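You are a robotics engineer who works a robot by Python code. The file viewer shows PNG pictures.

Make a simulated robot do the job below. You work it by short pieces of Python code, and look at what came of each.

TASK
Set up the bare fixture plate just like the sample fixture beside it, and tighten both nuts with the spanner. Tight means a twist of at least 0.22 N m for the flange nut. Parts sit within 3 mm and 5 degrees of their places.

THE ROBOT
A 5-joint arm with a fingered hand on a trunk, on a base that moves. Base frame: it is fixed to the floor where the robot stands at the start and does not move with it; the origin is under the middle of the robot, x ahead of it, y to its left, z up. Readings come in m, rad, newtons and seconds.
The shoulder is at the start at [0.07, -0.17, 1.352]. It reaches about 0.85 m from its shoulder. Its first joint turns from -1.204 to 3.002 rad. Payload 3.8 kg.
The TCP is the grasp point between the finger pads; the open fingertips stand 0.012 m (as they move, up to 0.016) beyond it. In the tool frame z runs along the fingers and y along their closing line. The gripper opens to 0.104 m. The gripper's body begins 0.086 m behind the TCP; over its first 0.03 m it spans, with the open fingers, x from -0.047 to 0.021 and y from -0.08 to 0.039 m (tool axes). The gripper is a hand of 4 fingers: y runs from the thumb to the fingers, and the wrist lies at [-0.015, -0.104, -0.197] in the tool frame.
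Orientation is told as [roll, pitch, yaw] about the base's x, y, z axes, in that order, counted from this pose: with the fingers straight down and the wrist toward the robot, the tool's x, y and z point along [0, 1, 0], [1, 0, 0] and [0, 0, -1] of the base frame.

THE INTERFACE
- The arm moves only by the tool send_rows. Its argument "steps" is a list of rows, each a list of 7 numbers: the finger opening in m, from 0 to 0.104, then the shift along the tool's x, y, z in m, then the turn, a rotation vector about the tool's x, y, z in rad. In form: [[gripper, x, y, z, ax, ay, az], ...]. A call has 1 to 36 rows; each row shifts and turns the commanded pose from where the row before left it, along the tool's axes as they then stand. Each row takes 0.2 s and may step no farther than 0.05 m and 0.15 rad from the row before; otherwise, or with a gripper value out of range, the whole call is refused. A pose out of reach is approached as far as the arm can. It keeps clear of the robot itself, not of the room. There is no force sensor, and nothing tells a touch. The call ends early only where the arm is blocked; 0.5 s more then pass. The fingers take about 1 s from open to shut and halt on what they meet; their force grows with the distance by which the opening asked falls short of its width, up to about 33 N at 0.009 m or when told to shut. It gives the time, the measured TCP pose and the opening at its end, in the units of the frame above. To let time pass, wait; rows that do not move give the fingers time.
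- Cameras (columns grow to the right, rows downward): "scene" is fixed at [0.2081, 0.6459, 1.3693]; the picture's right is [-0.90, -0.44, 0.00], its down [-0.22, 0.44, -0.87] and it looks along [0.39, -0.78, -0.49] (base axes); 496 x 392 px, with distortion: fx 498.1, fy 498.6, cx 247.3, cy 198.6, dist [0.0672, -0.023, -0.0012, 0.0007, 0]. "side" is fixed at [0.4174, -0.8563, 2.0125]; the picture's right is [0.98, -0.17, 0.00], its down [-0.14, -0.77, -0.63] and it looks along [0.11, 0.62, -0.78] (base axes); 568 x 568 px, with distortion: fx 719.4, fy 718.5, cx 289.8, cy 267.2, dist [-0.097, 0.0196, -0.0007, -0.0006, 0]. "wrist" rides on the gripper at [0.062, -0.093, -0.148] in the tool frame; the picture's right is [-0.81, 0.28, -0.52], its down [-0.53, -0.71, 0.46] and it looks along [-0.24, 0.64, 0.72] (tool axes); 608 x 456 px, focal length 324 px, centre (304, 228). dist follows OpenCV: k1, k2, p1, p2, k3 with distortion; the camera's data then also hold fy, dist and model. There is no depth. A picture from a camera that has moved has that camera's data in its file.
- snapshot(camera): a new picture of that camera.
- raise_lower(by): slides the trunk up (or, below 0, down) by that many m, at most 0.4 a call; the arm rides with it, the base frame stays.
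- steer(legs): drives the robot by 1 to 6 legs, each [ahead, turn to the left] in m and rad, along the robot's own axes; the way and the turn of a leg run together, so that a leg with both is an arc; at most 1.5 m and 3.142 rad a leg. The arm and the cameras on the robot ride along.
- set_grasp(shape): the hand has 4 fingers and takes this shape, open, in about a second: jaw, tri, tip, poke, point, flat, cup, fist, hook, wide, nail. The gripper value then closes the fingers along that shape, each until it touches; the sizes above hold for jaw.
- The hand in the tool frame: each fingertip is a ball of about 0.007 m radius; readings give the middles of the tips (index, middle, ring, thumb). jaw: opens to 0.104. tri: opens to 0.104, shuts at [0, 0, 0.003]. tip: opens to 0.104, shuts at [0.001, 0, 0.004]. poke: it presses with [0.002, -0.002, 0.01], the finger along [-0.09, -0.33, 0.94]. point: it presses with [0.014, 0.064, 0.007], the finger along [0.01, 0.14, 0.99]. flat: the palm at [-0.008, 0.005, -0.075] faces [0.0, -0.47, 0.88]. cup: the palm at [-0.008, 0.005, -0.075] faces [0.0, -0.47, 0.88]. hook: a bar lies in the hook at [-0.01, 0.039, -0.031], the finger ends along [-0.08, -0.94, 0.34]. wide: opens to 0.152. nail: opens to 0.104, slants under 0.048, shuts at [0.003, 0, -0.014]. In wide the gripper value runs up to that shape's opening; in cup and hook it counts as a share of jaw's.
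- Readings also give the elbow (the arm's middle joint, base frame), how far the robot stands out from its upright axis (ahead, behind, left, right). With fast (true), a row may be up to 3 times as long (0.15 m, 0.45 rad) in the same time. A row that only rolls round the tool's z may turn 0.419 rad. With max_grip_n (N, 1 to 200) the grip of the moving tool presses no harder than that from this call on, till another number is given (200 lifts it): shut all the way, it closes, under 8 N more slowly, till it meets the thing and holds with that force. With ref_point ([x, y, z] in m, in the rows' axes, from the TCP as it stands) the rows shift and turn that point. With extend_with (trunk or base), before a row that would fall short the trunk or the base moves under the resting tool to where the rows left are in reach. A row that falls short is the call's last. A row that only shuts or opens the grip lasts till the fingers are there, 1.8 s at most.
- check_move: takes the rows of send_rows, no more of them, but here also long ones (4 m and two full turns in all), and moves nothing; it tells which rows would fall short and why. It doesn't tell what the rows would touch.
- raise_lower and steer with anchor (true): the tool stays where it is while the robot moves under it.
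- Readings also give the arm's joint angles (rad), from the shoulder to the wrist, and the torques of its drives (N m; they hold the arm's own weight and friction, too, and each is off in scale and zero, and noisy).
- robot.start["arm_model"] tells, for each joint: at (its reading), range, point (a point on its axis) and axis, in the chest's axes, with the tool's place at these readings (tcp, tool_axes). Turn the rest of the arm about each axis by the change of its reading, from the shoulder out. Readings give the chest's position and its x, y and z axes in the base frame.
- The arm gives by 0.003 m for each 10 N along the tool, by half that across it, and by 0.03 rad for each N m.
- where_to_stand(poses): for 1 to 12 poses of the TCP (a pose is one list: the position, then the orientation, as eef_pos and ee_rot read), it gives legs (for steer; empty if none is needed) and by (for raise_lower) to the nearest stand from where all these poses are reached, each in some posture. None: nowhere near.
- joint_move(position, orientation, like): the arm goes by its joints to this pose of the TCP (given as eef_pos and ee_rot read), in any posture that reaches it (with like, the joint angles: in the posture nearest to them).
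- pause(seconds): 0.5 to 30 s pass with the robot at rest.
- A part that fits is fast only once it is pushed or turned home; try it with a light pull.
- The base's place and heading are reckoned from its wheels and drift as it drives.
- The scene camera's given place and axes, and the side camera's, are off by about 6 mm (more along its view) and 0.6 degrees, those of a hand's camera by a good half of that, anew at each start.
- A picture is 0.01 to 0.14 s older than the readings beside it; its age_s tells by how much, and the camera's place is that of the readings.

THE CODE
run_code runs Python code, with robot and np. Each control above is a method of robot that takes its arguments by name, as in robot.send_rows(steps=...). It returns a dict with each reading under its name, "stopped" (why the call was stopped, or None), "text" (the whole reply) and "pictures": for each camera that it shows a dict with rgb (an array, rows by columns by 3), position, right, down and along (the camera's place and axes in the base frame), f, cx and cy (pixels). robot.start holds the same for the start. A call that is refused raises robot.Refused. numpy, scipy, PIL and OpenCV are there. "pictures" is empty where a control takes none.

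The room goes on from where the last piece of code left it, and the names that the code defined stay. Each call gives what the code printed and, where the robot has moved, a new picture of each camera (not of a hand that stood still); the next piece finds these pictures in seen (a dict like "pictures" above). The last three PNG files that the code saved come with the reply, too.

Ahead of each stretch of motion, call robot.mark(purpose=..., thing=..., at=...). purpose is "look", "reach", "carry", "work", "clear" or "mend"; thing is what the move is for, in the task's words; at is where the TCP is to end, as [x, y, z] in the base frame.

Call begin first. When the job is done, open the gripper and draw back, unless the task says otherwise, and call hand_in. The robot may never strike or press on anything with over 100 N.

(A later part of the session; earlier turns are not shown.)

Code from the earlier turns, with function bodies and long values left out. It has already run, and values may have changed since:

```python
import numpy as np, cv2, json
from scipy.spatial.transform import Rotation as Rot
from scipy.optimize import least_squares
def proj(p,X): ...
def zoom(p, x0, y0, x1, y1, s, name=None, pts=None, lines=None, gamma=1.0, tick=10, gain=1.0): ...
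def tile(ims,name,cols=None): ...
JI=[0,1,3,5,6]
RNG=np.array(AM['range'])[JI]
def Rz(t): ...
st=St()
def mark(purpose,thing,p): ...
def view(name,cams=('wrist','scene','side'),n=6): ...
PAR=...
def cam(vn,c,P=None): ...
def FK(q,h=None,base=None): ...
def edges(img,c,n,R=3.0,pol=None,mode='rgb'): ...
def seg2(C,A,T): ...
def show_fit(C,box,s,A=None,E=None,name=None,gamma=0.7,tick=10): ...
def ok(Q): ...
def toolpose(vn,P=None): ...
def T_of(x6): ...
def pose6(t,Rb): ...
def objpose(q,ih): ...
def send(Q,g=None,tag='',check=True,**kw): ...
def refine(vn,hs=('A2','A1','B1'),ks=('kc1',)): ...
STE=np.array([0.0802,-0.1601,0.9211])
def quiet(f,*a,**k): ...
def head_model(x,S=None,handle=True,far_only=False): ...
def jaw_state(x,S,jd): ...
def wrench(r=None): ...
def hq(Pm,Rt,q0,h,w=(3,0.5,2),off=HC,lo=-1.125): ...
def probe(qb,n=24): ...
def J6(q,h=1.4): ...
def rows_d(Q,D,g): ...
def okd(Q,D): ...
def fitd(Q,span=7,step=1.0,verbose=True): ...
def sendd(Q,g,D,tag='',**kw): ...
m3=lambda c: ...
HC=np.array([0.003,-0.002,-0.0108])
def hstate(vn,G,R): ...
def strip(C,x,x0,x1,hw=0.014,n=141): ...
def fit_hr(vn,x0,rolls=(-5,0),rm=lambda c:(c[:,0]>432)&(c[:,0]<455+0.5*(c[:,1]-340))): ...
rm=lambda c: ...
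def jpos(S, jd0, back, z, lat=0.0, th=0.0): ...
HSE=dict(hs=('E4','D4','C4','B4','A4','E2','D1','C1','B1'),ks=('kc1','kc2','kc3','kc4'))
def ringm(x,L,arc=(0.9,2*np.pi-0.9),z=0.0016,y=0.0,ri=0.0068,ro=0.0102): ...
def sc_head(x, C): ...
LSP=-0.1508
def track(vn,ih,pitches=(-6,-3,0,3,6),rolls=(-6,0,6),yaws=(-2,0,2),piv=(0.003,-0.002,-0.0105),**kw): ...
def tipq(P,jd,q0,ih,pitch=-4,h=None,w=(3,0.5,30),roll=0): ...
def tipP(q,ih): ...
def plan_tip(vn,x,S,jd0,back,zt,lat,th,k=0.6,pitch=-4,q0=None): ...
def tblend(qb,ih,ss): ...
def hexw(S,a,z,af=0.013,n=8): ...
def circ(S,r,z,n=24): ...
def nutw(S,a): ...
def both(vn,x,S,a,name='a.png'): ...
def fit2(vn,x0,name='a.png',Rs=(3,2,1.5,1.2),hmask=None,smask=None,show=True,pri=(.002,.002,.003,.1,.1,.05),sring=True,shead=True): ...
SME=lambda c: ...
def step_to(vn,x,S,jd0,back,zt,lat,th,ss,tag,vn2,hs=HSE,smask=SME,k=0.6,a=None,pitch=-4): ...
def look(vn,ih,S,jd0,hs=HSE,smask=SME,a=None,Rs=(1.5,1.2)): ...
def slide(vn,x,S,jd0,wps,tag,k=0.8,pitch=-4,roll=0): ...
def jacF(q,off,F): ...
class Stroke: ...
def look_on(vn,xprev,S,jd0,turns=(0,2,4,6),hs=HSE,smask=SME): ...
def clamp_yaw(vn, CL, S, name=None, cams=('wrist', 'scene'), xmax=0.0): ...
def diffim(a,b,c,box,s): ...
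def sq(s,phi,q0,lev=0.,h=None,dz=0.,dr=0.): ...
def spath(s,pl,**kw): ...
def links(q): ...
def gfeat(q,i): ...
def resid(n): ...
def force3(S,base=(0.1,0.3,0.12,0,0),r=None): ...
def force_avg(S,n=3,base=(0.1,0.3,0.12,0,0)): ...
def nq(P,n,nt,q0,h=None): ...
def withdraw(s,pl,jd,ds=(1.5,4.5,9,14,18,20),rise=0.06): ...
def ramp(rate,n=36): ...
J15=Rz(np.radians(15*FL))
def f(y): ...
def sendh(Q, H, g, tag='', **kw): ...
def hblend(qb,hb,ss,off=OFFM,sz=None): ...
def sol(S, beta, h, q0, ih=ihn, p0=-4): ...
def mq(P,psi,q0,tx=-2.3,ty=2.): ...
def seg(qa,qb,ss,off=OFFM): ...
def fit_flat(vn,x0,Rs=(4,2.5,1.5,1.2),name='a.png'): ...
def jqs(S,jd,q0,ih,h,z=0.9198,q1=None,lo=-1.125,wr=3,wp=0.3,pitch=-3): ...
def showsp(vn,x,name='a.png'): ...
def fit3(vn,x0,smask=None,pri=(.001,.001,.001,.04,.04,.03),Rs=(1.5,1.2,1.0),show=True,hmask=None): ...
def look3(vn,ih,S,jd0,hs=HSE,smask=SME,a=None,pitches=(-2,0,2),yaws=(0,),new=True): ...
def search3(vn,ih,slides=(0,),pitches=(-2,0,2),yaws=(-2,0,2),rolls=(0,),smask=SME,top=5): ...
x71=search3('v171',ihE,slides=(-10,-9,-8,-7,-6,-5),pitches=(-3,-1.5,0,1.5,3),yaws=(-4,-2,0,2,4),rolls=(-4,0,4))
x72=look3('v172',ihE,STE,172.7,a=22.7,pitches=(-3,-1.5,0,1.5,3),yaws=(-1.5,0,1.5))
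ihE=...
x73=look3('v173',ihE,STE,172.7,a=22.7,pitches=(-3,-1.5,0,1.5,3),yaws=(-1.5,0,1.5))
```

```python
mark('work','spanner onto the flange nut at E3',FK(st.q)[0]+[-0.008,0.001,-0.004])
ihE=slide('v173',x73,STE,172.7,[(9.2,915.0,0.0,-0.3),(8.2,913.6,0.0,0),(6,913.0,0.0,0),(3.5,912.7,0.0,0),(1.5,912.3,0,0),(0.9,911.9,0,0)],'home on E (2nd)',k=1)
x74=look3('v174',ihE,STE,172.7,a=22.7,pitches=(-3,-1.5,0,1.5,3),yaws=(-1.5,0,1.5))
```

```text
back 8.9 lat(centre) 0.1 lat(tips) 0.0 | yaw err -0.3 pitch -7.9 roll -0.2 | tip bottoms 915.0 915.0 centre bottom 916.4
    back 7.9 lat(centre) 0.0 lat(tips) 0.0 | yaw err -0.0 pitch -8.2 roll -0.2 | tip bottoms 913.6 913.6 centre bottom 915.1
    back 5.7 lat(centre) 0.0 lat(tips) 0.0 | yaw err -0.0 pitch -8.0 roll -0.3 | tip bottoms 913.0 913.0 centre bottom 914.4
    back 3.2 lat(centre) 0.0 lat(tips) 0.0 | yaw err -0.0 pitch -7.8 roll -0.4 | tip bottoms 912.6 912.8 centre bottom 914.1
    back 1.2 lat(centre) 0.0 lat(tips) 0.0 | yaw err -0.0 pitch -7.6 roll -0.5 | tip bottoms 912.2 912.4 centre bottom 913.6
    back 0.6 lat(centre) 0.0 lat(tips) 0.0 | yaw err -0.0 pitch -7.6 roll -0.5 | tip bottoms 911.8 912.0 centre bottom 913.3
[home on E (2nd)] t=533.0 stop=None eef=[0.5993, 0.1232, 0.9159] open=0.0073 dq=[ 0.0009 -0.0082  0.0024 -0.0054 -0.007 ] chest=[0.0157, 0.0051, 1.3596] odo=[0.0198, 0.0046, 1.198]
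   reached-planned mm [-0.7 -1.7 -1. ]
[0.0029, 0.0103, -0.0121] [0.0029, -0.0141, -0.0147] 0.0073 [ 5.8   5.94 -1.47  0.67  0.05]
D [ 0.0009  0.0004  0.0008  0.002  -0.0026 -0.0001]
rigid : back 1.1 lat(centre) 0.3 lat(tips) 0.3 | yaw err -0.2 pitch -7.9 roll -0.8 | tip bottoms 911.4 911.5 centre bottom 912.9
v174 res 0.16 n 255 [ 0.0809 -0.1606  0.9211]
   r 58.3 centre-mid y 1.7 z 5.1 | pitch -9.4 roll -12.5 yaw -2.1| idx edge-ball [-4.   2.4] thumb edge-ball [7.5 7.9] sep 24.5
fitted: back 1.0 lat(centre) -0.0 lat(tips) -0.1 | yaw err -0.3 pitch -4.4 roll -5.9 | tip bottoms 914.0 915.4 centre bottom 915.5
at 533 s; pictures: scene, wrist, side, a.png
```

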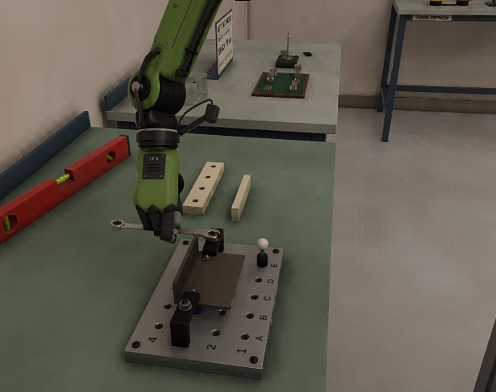

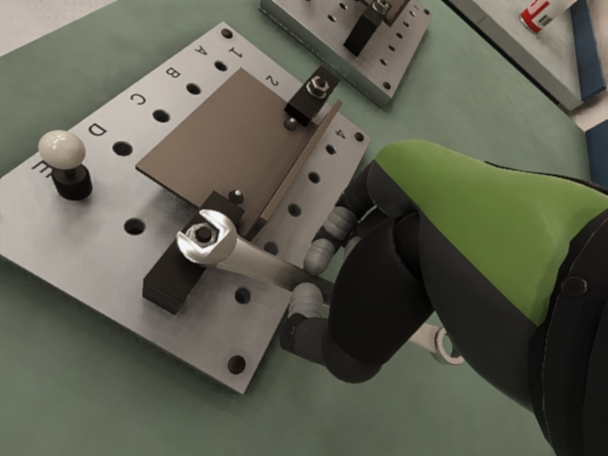

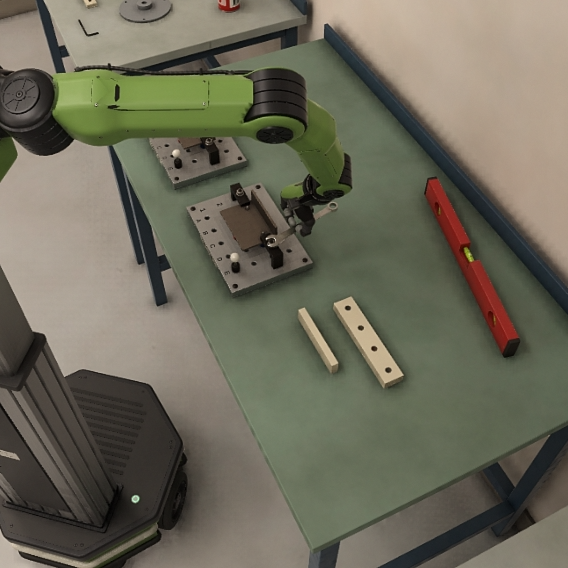

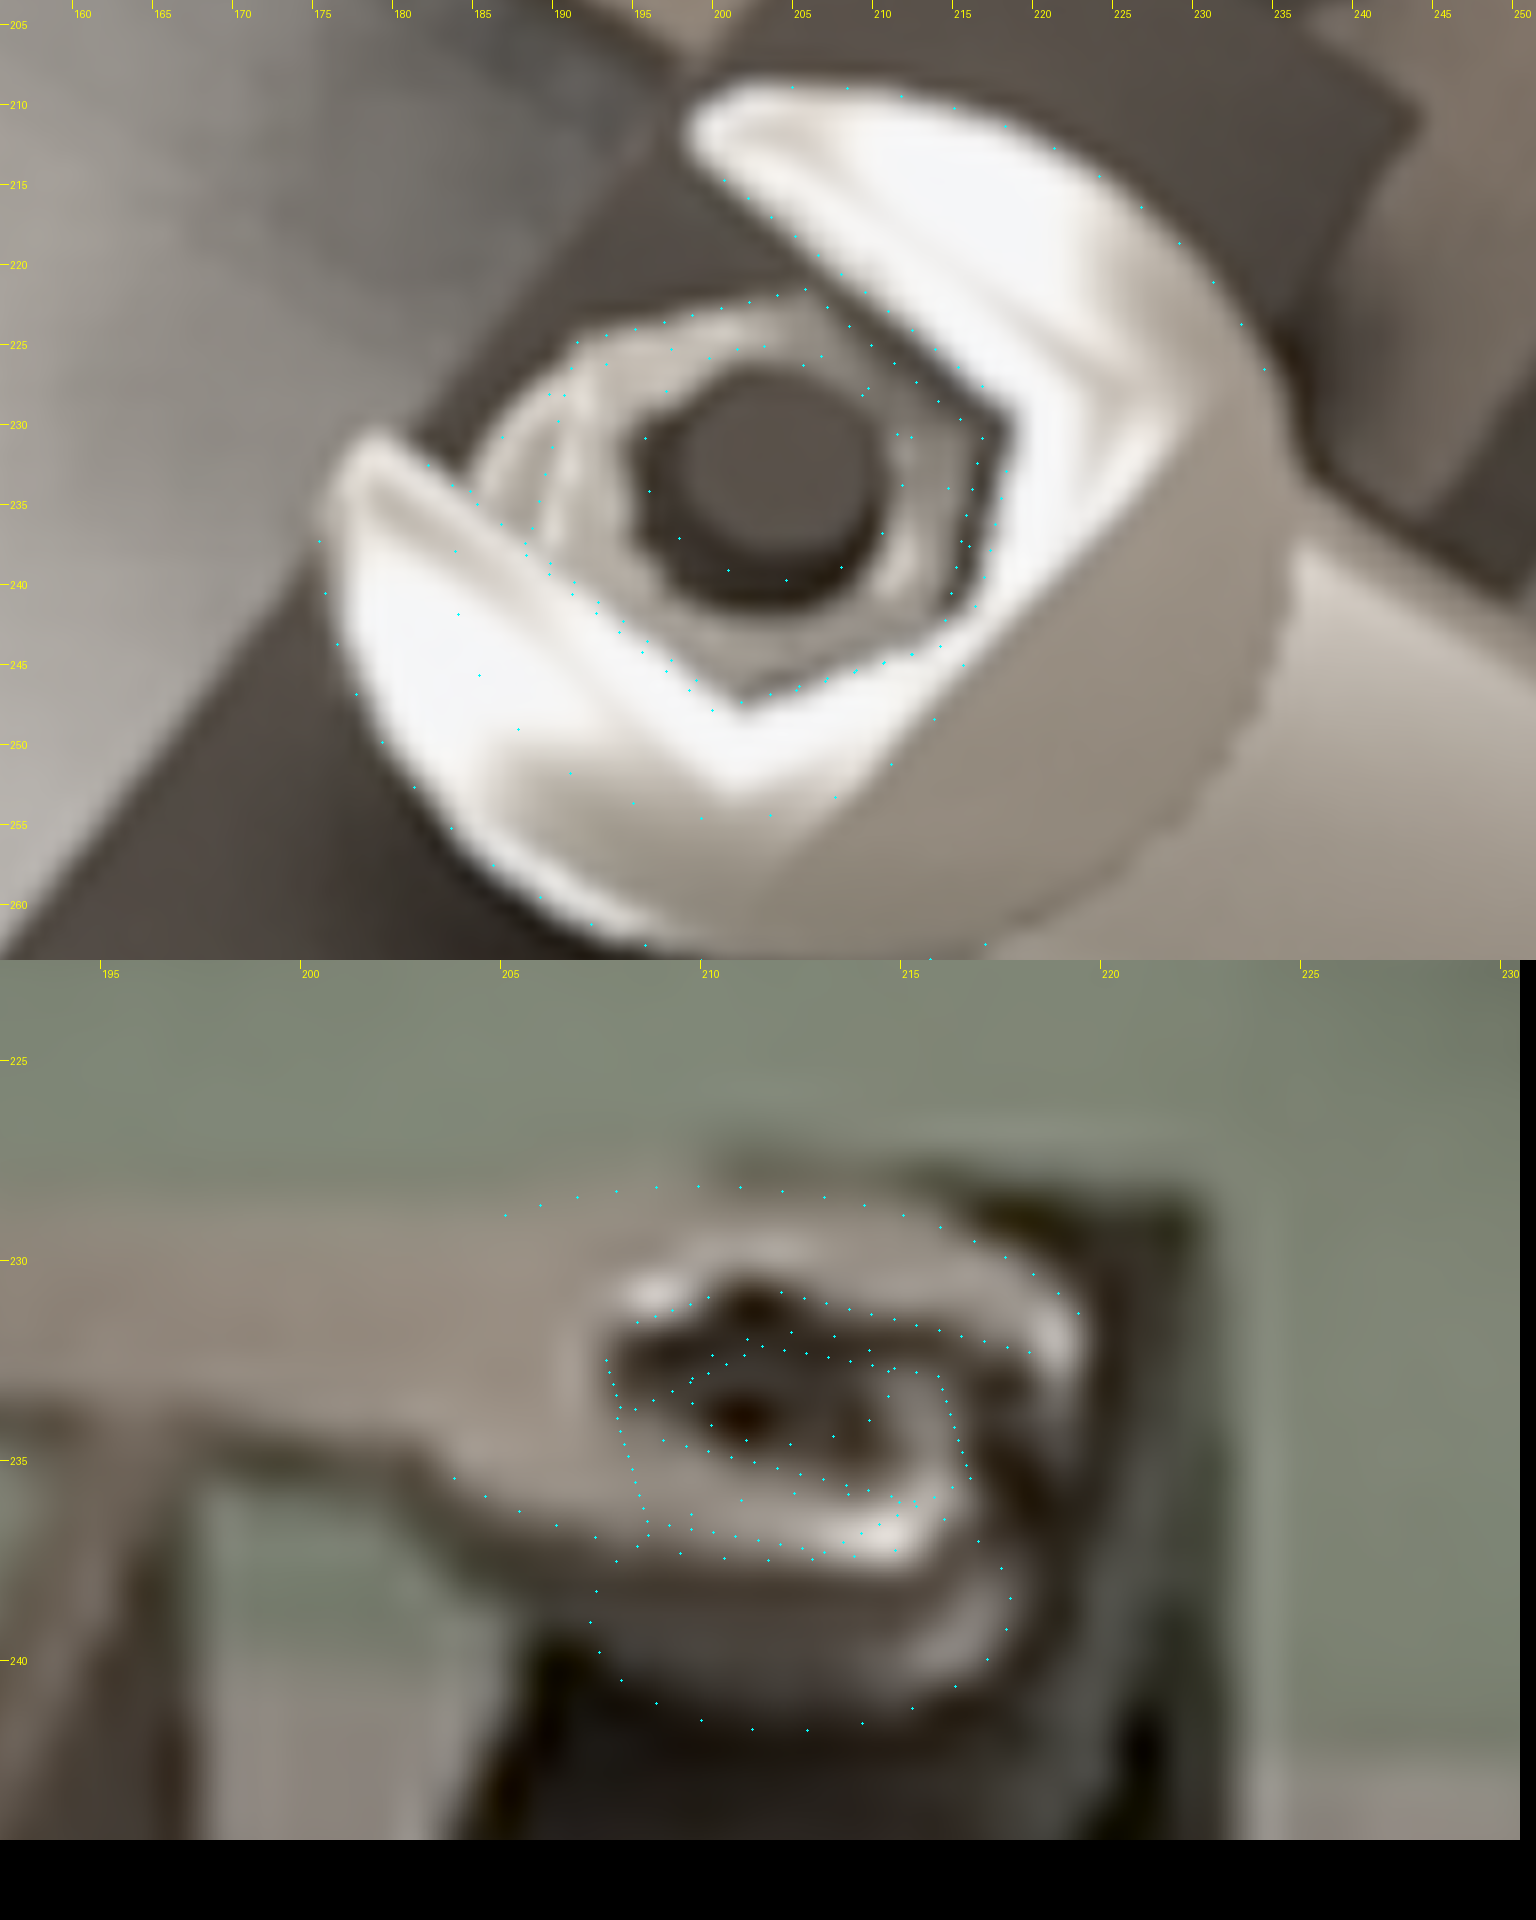

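```python
sE=Stroke('v174',x74,STE)
def spath2(s,pl,q=None):
    q=st.q if q is None else q; Q=[]
    for a,l,dz,*dr in pl: q=sq(s,a,q,l,dz=dz/1000,dr=(dr[0]/1000 if dr else 0)); Q.append(q)
    return np.array(Q)
pl=[(-0.8,0,-0.8),(0,0,-1.6),(2,0.3,-1.6),(5,1.0,-1.6),(8,1.8,-1.6),(11,2.6,-1.6),(13,3.1,-1.6),(18,4.4,-1.6),(24,6,-1.6),(30,7.5,-1.6)]
Q=spath2(sE,pl)
for q,p in zip(Q,pl): print(p,q.round(3),'hand yaw %.1f'%sE.hyaw(q),jaw_state(objpose(q,sE.ih),STE,172.7-p[0])[-85:])
print(ok(Q)); F=force3(STE)
```

```text
(-0.8, 0, -0.8) [-1.118  1.791  1.423  0.519  1.207] hand yaw -3.9 6.7 | yaw err -4.8 pitch -3.6 roll -5.9 | tip bottoms 914.7 916.1 centre bottom 916.0
(0, 0, -1.6) [-1.116  1.784  1.425  0.511  1.216] hand yaw -4.8 6.9 | yaw err -4.9 pitch -3.6 roll -5.9 | tip bottoms 913.9 915.3 centre bottom 915.2
(2, 0.3, -1.6) [-1.12   1.785  1.419  0.518  1.213] hand yaw -4.6 4.2 | yaw err -2.6 pitch -3.5 roll -5.8 | tip bottoms 913.8 915.1 centre bottom 915.0
(5, 1.0, -1.6) [-1.118  1.774  1.413  0.519  1.237] hand yaw -6.5 2.9 | yaw err -1.6 pitch -2.9 roll -5.7 | tip bottoms 913.8 915.1 centre bottom 914.9
(8, 1.8, -1.6) [-1.114  1.759  1.408  0.517  1.27 ] hand yaw -9.0 2.4 | yaw err -1.1 pitch -2.2 roll -5.6 | tip bottoms 913.9 915.2 centre bottom 914.9
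(11, 2.6, -1.6) [-1.111  1.745  1.403  0.517  1.298] hand yaw -11.3 1.5 | yaw err -0.4 pitch -1.4 roll -5.6 | tip bottoms 913.9 915.2 centre bottom 914.8
(13, 3.1, -1.6) [-1.11   1.737  1.399  0.518  1.311] hand yaw -12.5 -0.5 | yaw err 0.5 pitch -1.0 roll -5.6 | tip bottoms 913.9 915.2 centre bottom 914.7
(18, 4.4, -1.6) [-1.105  1.714  1.39   0.523  1.344] hand yaw -15.3 ) 2.1 | yaw err 2.6 pitch 0.1 roll -5.6 | tip bottoms 913.9 915.1 centre bottom 914.5
(24, 6, -1.6) [-1.099  1.686  1.379  0.532  1.374] hand yaw -18.3 ) 5.6 | yaw err 5.6 pitch 1.4 roll -5.7 | tip bottoms 913.7 915.0 centre bottom 914.1
(30, 7.5, -1.6) [-1.093  1.66   1.368  0.547  1.383] hand yaw -19.9 10.6 | yaw err 10.0 pitch 2.4 roll -6.1 | tip bottoms 913.3 914.7 centre bottom 913.5
every row is in reach
torque residual [-0.82 -0.5  -0.09  0.37 -0.  ] per N [-0.31 -0.24 -0.25 -0.08 -0.02] -> push, outward, up [ 1.9 -1.7  1.4] +- [1.  0.5 1.1] twist 0.11 Nm
at 533 s; pictures: scene, wrist, side
```

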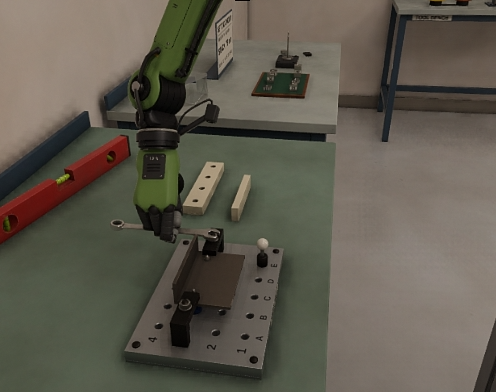

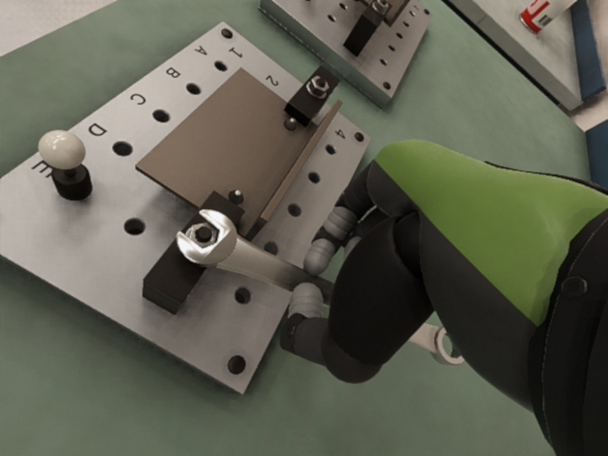

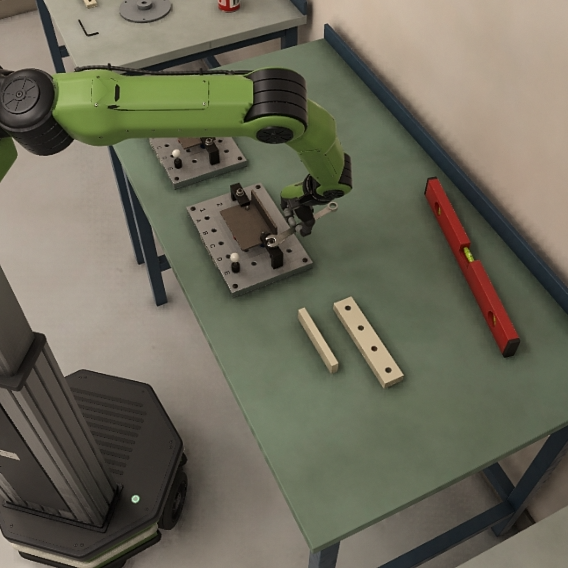

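```python
def rq(s,phi,q0,dz=0.,dy=0.,dr=0.,wr=3,wp=0.5,droll=0.,lo=-1.128,pitch=-1):
    # rigid turn about the nut; dy: spanner ahead of the hand in the pinch (deg); dz in mm
    p0,R0_=FK(s.q0); t0=p0+R0_@s.ih[0]; M0=R0_@s.ih[1]@J15; y0=np.arctan2(M0[1,0],M0[0,0]); r0=np.degrees(np.arcsin(M0[2,1]))+droll
    cN=t0+(np.r_[s.S[:2],0]-s.x0[:3])*[1,1,0]; Z=Rz(-np.radians(phi)); tt=cN+Z@(t0-cN)+[0,0,dz/1000]
    Dm=Rot.from_rotvec(s.nt*np.radians(-dy)).as_matrix(); o=HC+Dm@(s.ih[0]+s.ih[1][:,0]*dr/1000-HC); Rb=Dm@s.ih[1]@J15
    def ang(q):
        p,R=FK(q); M=R@Rb; return p+R@o,np.degrees([(np.arctan2(M[1,0],M[0,0])-y0+np.radians(phi)+np.pi)%(2*np.pi)-np.pi,np.arcsin(M[2,0]),np.arcsin(M[2,1])])
    def f(q): t,a=ang(q); return np.r_[(t-tt)*3000,a[0]*10,(a[1]-pitch)*wp*0.1,(a[2]-r0)*wr*0.1]
    L=RNG[:,0]+.02; L[0]=lo; q=least_squares(f,np.clip(q0,L+1e-4,RNG[:,1]-.03),bounds=(L,RNG[:,1]-.02),xtol=1e-11,ftol=1e-11).x; rq.a=ang(q)[1]; return q
def rpath(s,pl,q=None,verbose=True,**kw):
    q=st.q if q is None else q; Q=[]
    for w in pl:
        q=rq(s,w[0],q,*w[1:],**kw); Q.append(q); p,R=FK(q)
        if verbose: print(w,q.round(3),'hand yaw %.1f'%s.hyaw(q),'pitch,roll',rq.a[1:].round(1),'pinch z %.1f'%((p+R@HC)[2]*1000))
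    return np.array(Q)
print(st.q.round(3),(FK(st.q)[0]+FK(st.q)[1]@HC)[2])
pl=[(-0.8,-0.8),(0,-1.5),(2,-1.5),(5,-1.5),(8,-1.5),(11,-1.5),(13,-1.5),(18,-1.5),(24,-1.5),(30,-1.5)]
Q=rpath(sE,pl); print(ok(Q))
```

```text
[-1.132  1.811  1.412  0.546  1.159] 0.9276308255656285
(-0.8, -0.8) [-1.128  1.807  1.416  0.542  1.139] hand yaw 0.8 pitch,roll [-4.6 -6. ] pinch z 927.5
(0, -1.5) [-1.128  1.804  1.418  0.535  1.149] hand yaw 0.0 pitch,roll [-4.6 -5.9] pinch z 926.7
(2, -1.5) [-1.128  1.798  1.414  0.531  1.18 ] hand yaw -2.0 pitch,roll [-4.  -5.6] pinch z 926.1
(5, -1.5) [-1.123  1.782  1.41   0.527  1.218] hand yaw -5.0 pitch,roll [-3.2 -5.6] pinch z 925.3
(8, -1.5) [-1.118  1.764  1.406  0.523  1.256] hand yaw -8.0 pitch,roll [-2.4 -5.6] pinch z 924.4
(11, -1.5) [-1.112  1.747  1.402  0.519  1.294] hand yaw -11.0 pitch,roll [-1.5 -5.6] pinch z 923.5
(13, -1.5) [-1.108  1.734  1.399  0.517  1.319] hand yaw -13.0 pitch,roll [-0.8 -5.6] pinch z 922.9
(18, -1.5) [-1.098  1.702  1.392  0.513  1.381] hand yaw -18.0 pitch,roll [ 0.9 -5.6] pinch z 921.2
(24, -1.5) [-1.083  1.659  1.383  0.51   1.453] hand yaw -24.0 pitch,roll [ 3.1 -5.6] pinch z 919.0
(30, -1.5) [-1.066  1.612  1.374  0.511  1.522] hand yaw -29.9 pitch,roll [ 5.7 -5.6] pinch z 916.4
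every row is in reach
at 533 s; pictures: scene, wrist, side
```

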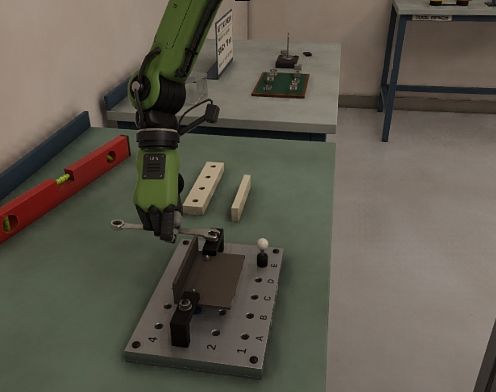

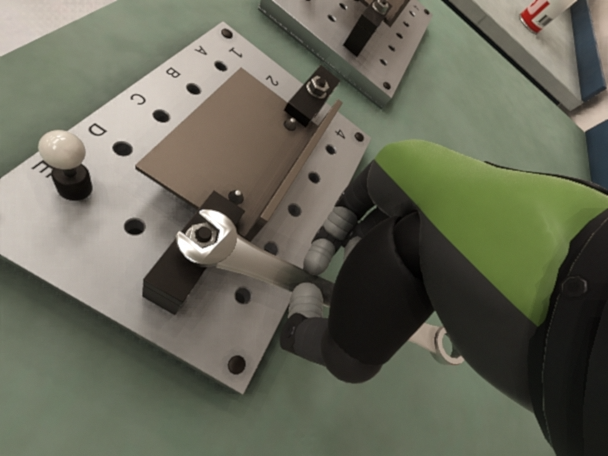

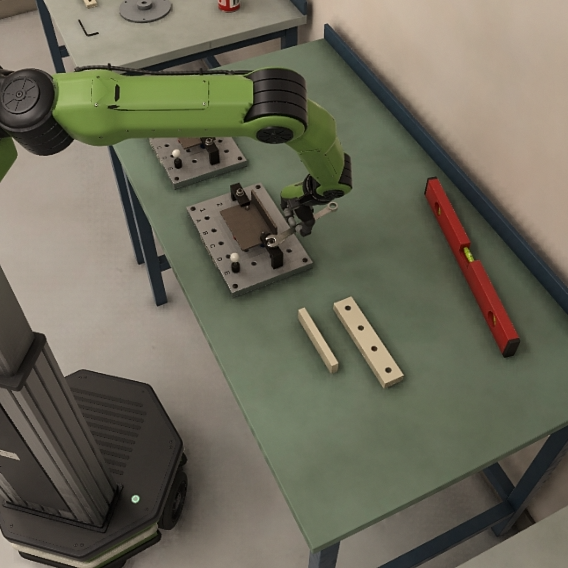

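```python
Q=rpath(sE,[(-0.6,-0.9),(0,-1.6),(2,-1.6),(5,-1.5),(8,-1.3),(11,-1.0)],verbose=False)
mark('work','tighten the flange nut at E3 with the spanner',FK(rq(sE,26,Q[-1],-1))[0])
r=send(Q,0.0,tag='stroke E2a'); sE.phi=11; print(r['fingertips'][0],r['fingertips'][3],r['opening'],wrench().round(2)); F=force3(STE)
def look_on3(vn,xprev,S,jd0,turns,pitches=(-3,-1.5,0,1.5,3),rolls=(-4,0,4),hs=HSE,smask=SME,new=True):
    if new: view(vn); quiet(refine,vn,**hs)
    print('D',PAR['D'+vn]); best=None; t,R=T_of(xprev); c=np.r_[S[:2],0]
    Cw,Cs=cam(vn,'wrist'),cam(vn,'scene'); sc=[]
    for a in np.arange(min(turns),max(turns)+.1,0.7):
        for pt in pitches:
            for ro in rolls:
              for dz in (-0.001,0):
                Z=Rz(-np.radians(a)); x=pose6(c+Z@(t-c)+[0,0,dz],Z@R@Rot.from_euler('yx',[-pt,ro],degrees=True).as_matrix()); s=0
                for C,(A,T) in ((Cw,head_model(x,handle=False)),(Cw,ringm(x,LSP)),(Cs,ringm(x,LSP,arc=(2.0,4.6)))):
                    cc,n=seg2(C,A,T); s+=np.minimum(edges(C['rgb'],cc,n,1.2)[1],25).mean()
                sc.append((s,x))
    sc.sort(key=lambda a:-a[0])
    for s,x in sc[:6]:
        y=fit3(vn,x,Rs=(2,1.5,1.2,1.0),smask=smask,show=False)
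        if best is None or fit3.sc<best[0]: best=(fit3.sc,y)
    y=fit3(vn,best[1],Rs=(1.2,1.0),smask=smask); Rj=T_of(y)[1]@J15; jd=np.degrees(np.arctan2(Rj[1,0],Rj[0,0]))%360; print('jaw dir %.1f'%jd,'fitted:',jaw_state(y,S,jd)); both(vn,y,S,jd-150+2.5)
    A=ringm(y,LSP)[0]; ims=[]
    for C,hw,s in ((Cw,40,7),(Cs,20,14)):
        u,w=proj(C,A).mean(0).astype(int); ims.append(show_fit(C,(u-hw,w-hw,u+hw,w+hw),s,A,gamma=.65))
    tile(ims+[zoom(Cw,275,240,355,320,7,gamma=.6)],'b.png'); look_on3.jd=jd; return y
x75=look_on3('v175',x74,STE,172.7,(3,12),pitches=(0,1.5,3,4.5),rolls=(0,3,6))
```

```text
[stroke E2a] t=534.6 stop=None eef=[0.6027, 0.1131, 0.9119] open=0.0071 dq=[ 0.     -0.0019  0.0006  0.0011  0.0033] chest=[0.0165, 0.006, 1.3609] odo=[0.0198, 0.0047, 1.198]
   reached-planned mm [-0.9 -0.2  1.1]
[0.0029, 0.0103, -0.0121] [0.0017, -0.0125, -0.015] 0.0071 [ 4.84  5.66 -1.66  0.35  0.1 ]
torque residual [-1.12 -1.2  -0.32  0.06  0.05] per N [-0.36 -0.26 -0.2  -0.05 -0.02] -> push, outward, up [ 3.1 -1.   0.6] +- [1.  0.4 1.1] twist 0.18 Nm
D [ 0.0006  0.0004 -0.001  -0.0005 -0.0033 -0.0005]
v175 res 0.19 n 250 [ 0.081  -0.1608  0.9212]
   r 58.1 centre-mid y 0.6 z 5.9 | pitch -8.9 roll -13.1 yaw -3.3| idx edge-ball [-4.4  3. ] thumb edge-ball [5.6 8.9] sep 23.0
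jaw dir 162.6 fitted: back 1.0 lat(centre) -0.0 lat(tips) -0.0 | yaw err 0.0 pitch -0.5 roll -6.2 | tip bottoms 914.8 916.2 centre bottom 915.6
at 535 s; pictures: scene, wrist, side, a.png, b.png
```

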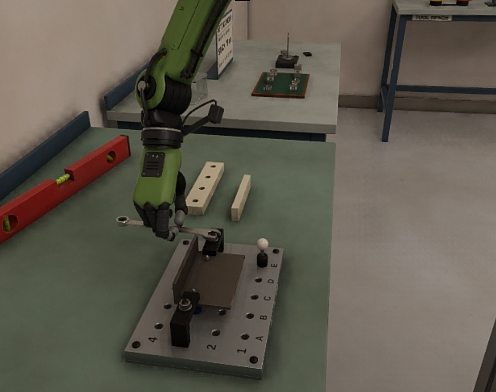

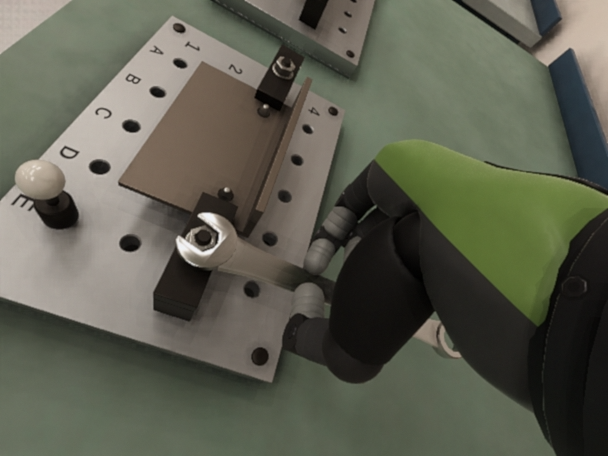

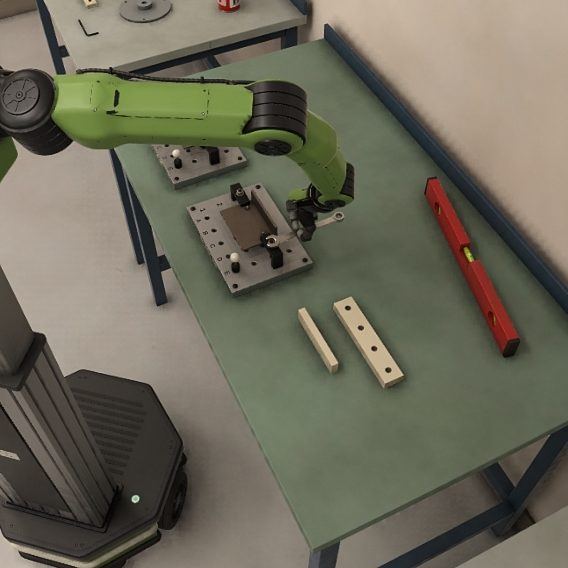

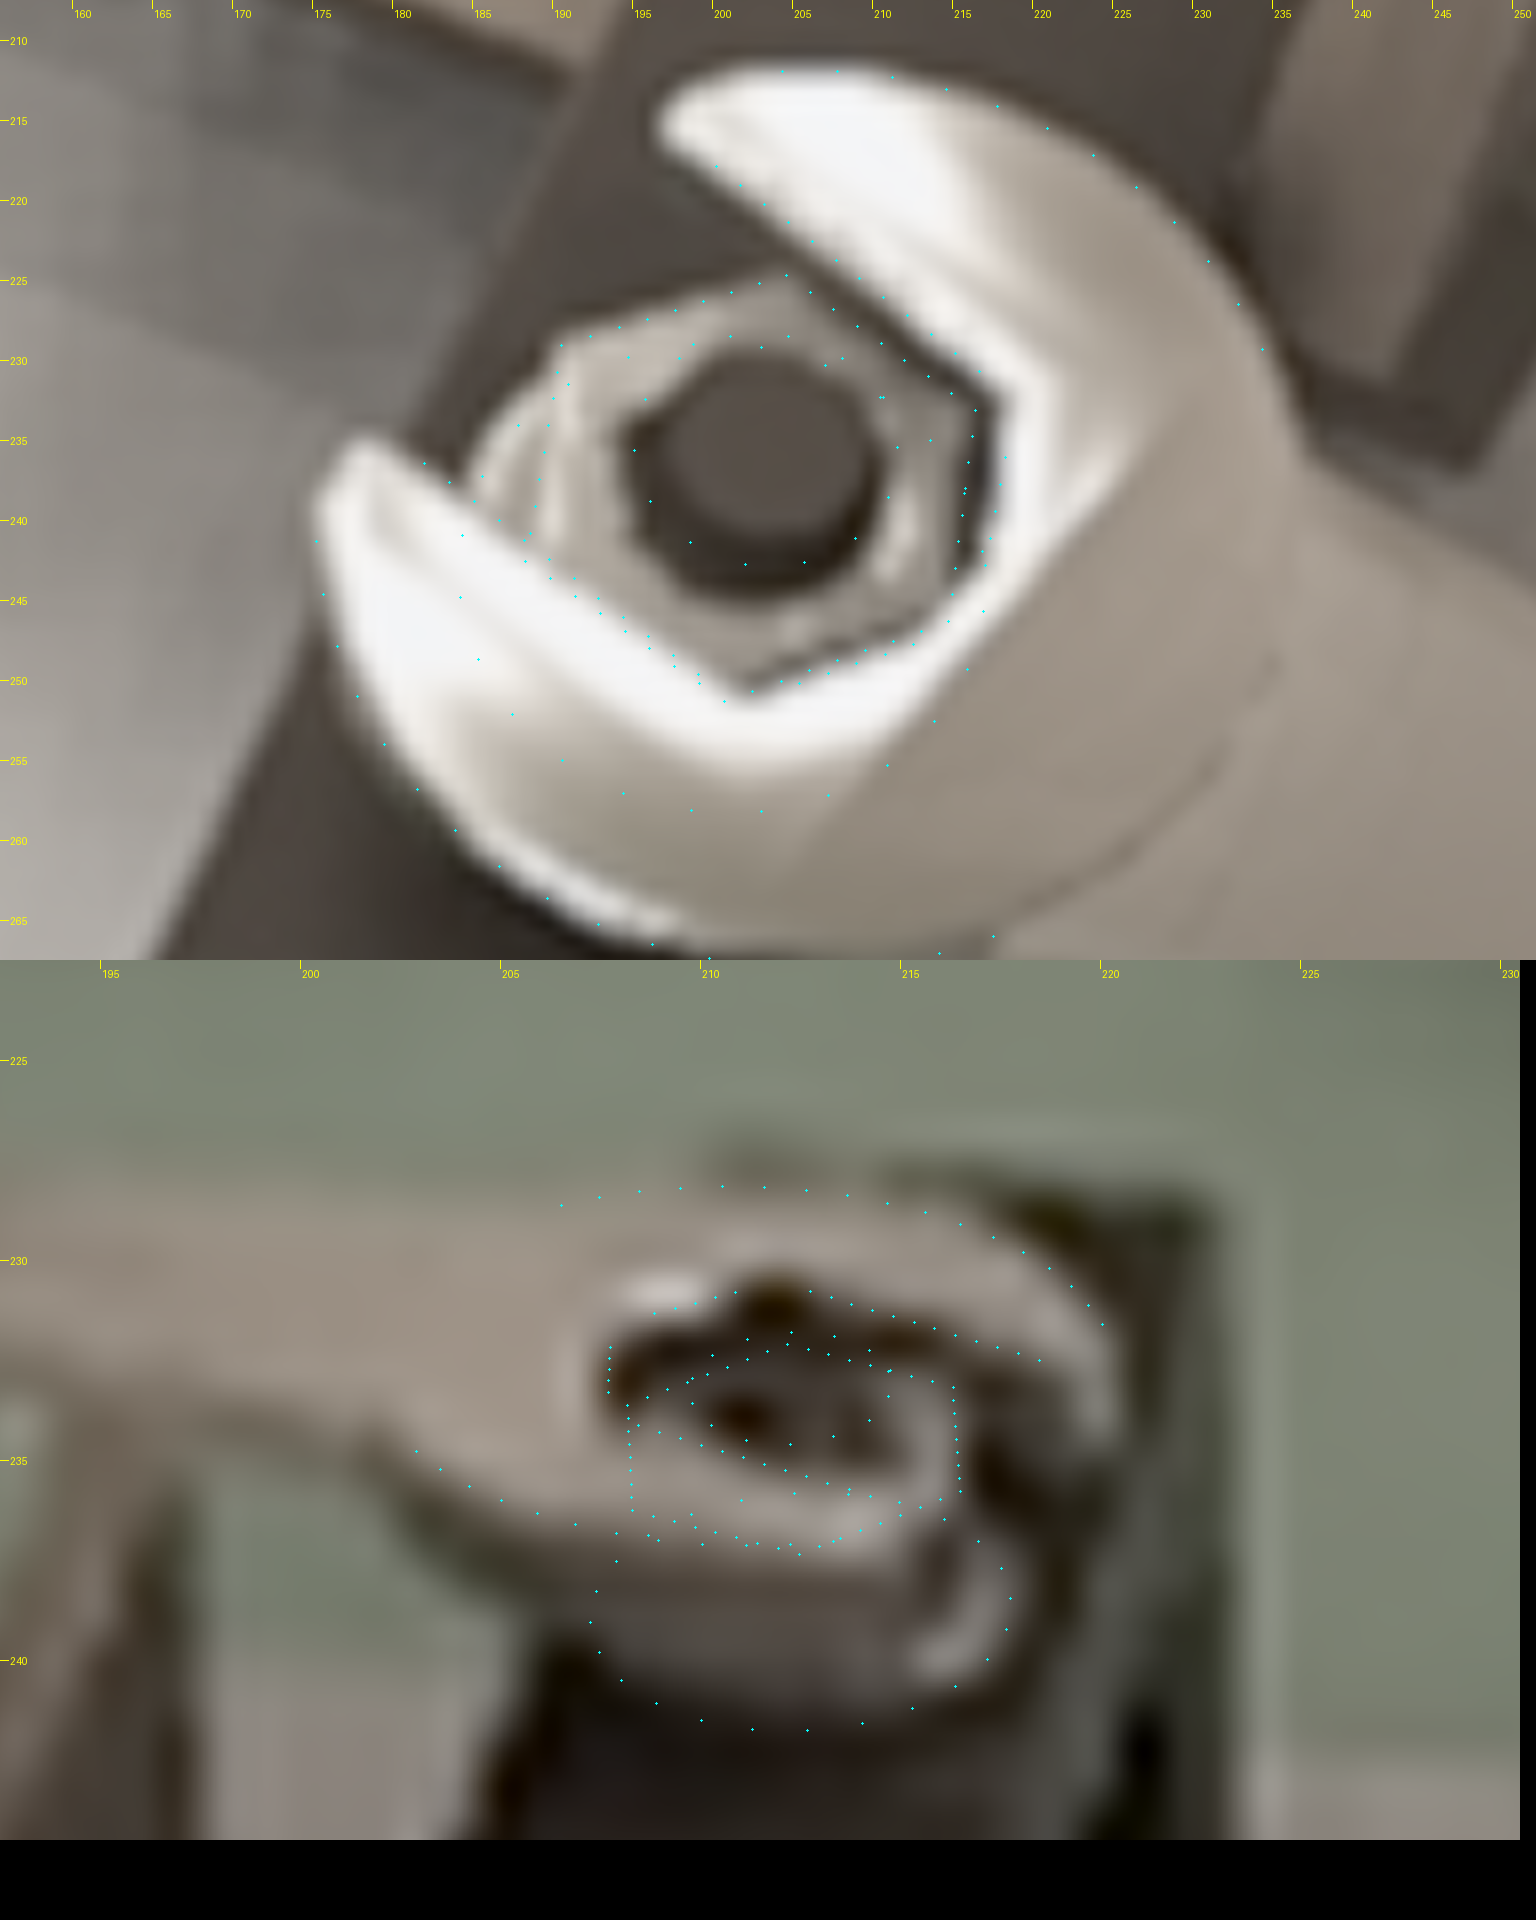

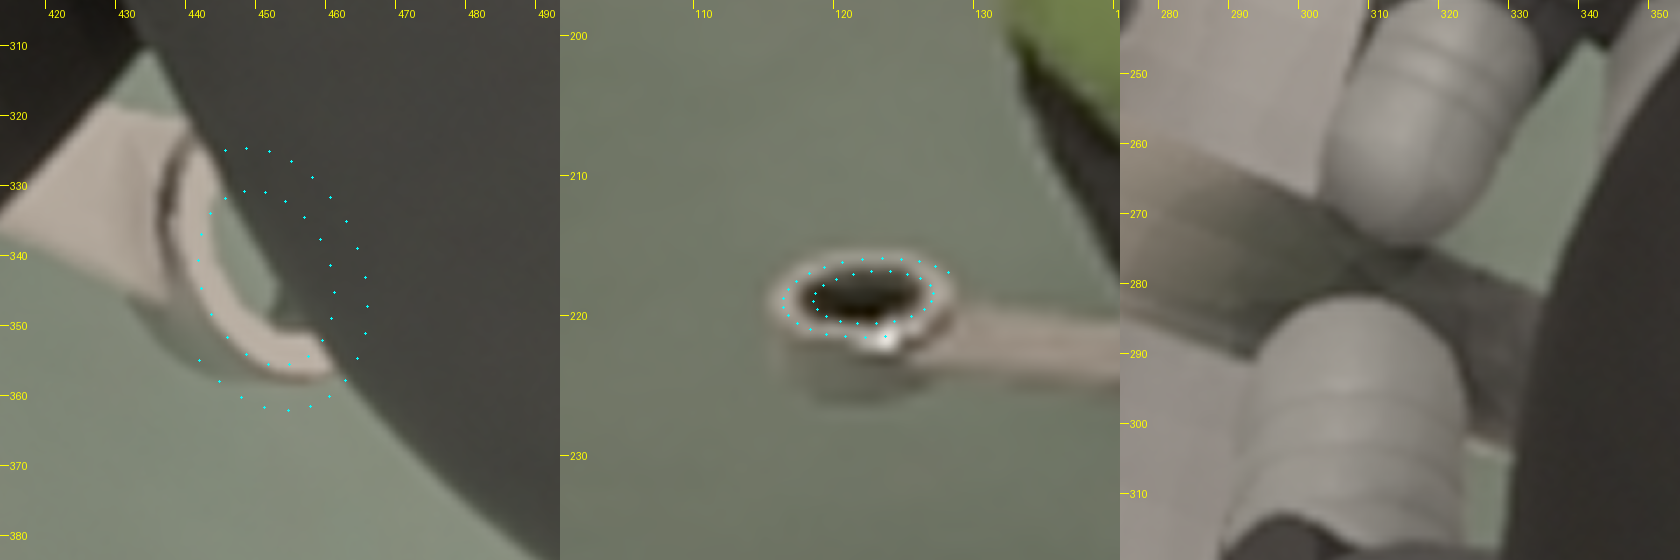

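```python
T_E2=[(11,np.array(st.r['joint torques'])[JI].copy(),np.array(st.r['joint angles'])[JI].copy())]
Q=rpath(sE,[(13,-1.0,0.6),(16,-1.0,1.6),(19,-1.0,2.6),(22,-1.0,3.5)])
r=send(Q,0.0,tag='stroke E2b'); sE.phi=22; print(r['fingertips'][0],r['fingertips'][3],r['opening'],wrench().round(2)); F=force3(STE)
x76=look_on3('v176',x75,STE,172.7,(6,12),pitches=(0,1.5,3,4.5),rolls=(-3,0,3))
print(robot.snapshot(camera='scene').keys())
```

```text
(13, -1.0, 0.6) [-1.11   1.737  1.397  0.523  1.313] hand yaw -12.4 pitch,roll [-0.8 -5.6] pinch z 924.7
(16, -1.0, 1.6) [-1.106  1.723  1.392  0.525  1.336] hand yaw -14.4 pitch,roll [ 0.1 -5.6] pinch z 923.8
(19, -1.0, 2.6) [-1.102  1.707  1.387  0.527  1.359] hand yaw -16.4 pitch,roll [ 0.9 -5.6] pinch z 923.0
(22, -1.0, 3.5) [-1.097  1.69   1.382  0.529  1.382] hand yaw -18.5 pitch,roll [ 1.8 -5.6] pinch z 922.1
[stroke E2b] t=535.8 stop=None eef=[0.6035, 0.1033, 0.9102] open=0.0063 dq=[ 0.0012  0.003  -0.      0.0001  0.0016] chest=[0.0163, 0.0059, 1.3609] odo=[0.0198, 0.0046, 1.198]
   reached-planned mm [0.8 1.2 0.8]
[0.0029, 0.0103, -0.0121] [0.0035, -0.0097, -0.0169] 0.0063 [ 3.5   6.09 -1.92  0.45  0.06]
torque residual [-1.83 -1.13 -0.61  0.16  0.01] per N [-0.4  -0.28 -0.15 -0.03 -0.02] -> push, outward, up [ 4.8 -0.8  1.4] +- [1.  0.4 1.1] twist 0.28 Nm
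D [-0.0001  0.0001 -0.0008 -0.0005 -0.0025 -0.0009]
v176 res 0.16 n 258 [ 0.081  -0.1611  0.9213]
   r 57.4 centre-mid y -0.4 z 7.0 | pitch -9.1 roll -14.0 yaw -1.2| idx edge-ball [-4.  3.] thumb edge-ball [ 3.2 11. ] sep 20.6
jaw dir 153.3 fitted: back 1.1 lat(centre) 0.0 lat(tips) 0.0 | yaw err 0.0 pitch 1.8 roll -7.1 | tip bottoms 915.1 916.8 centre bottom 915.6
dict_keys(['stopped', 'text', 'taken', 'pictures'])
at 536 s; pictures: scene, wrist, side, a.png, b.png
```

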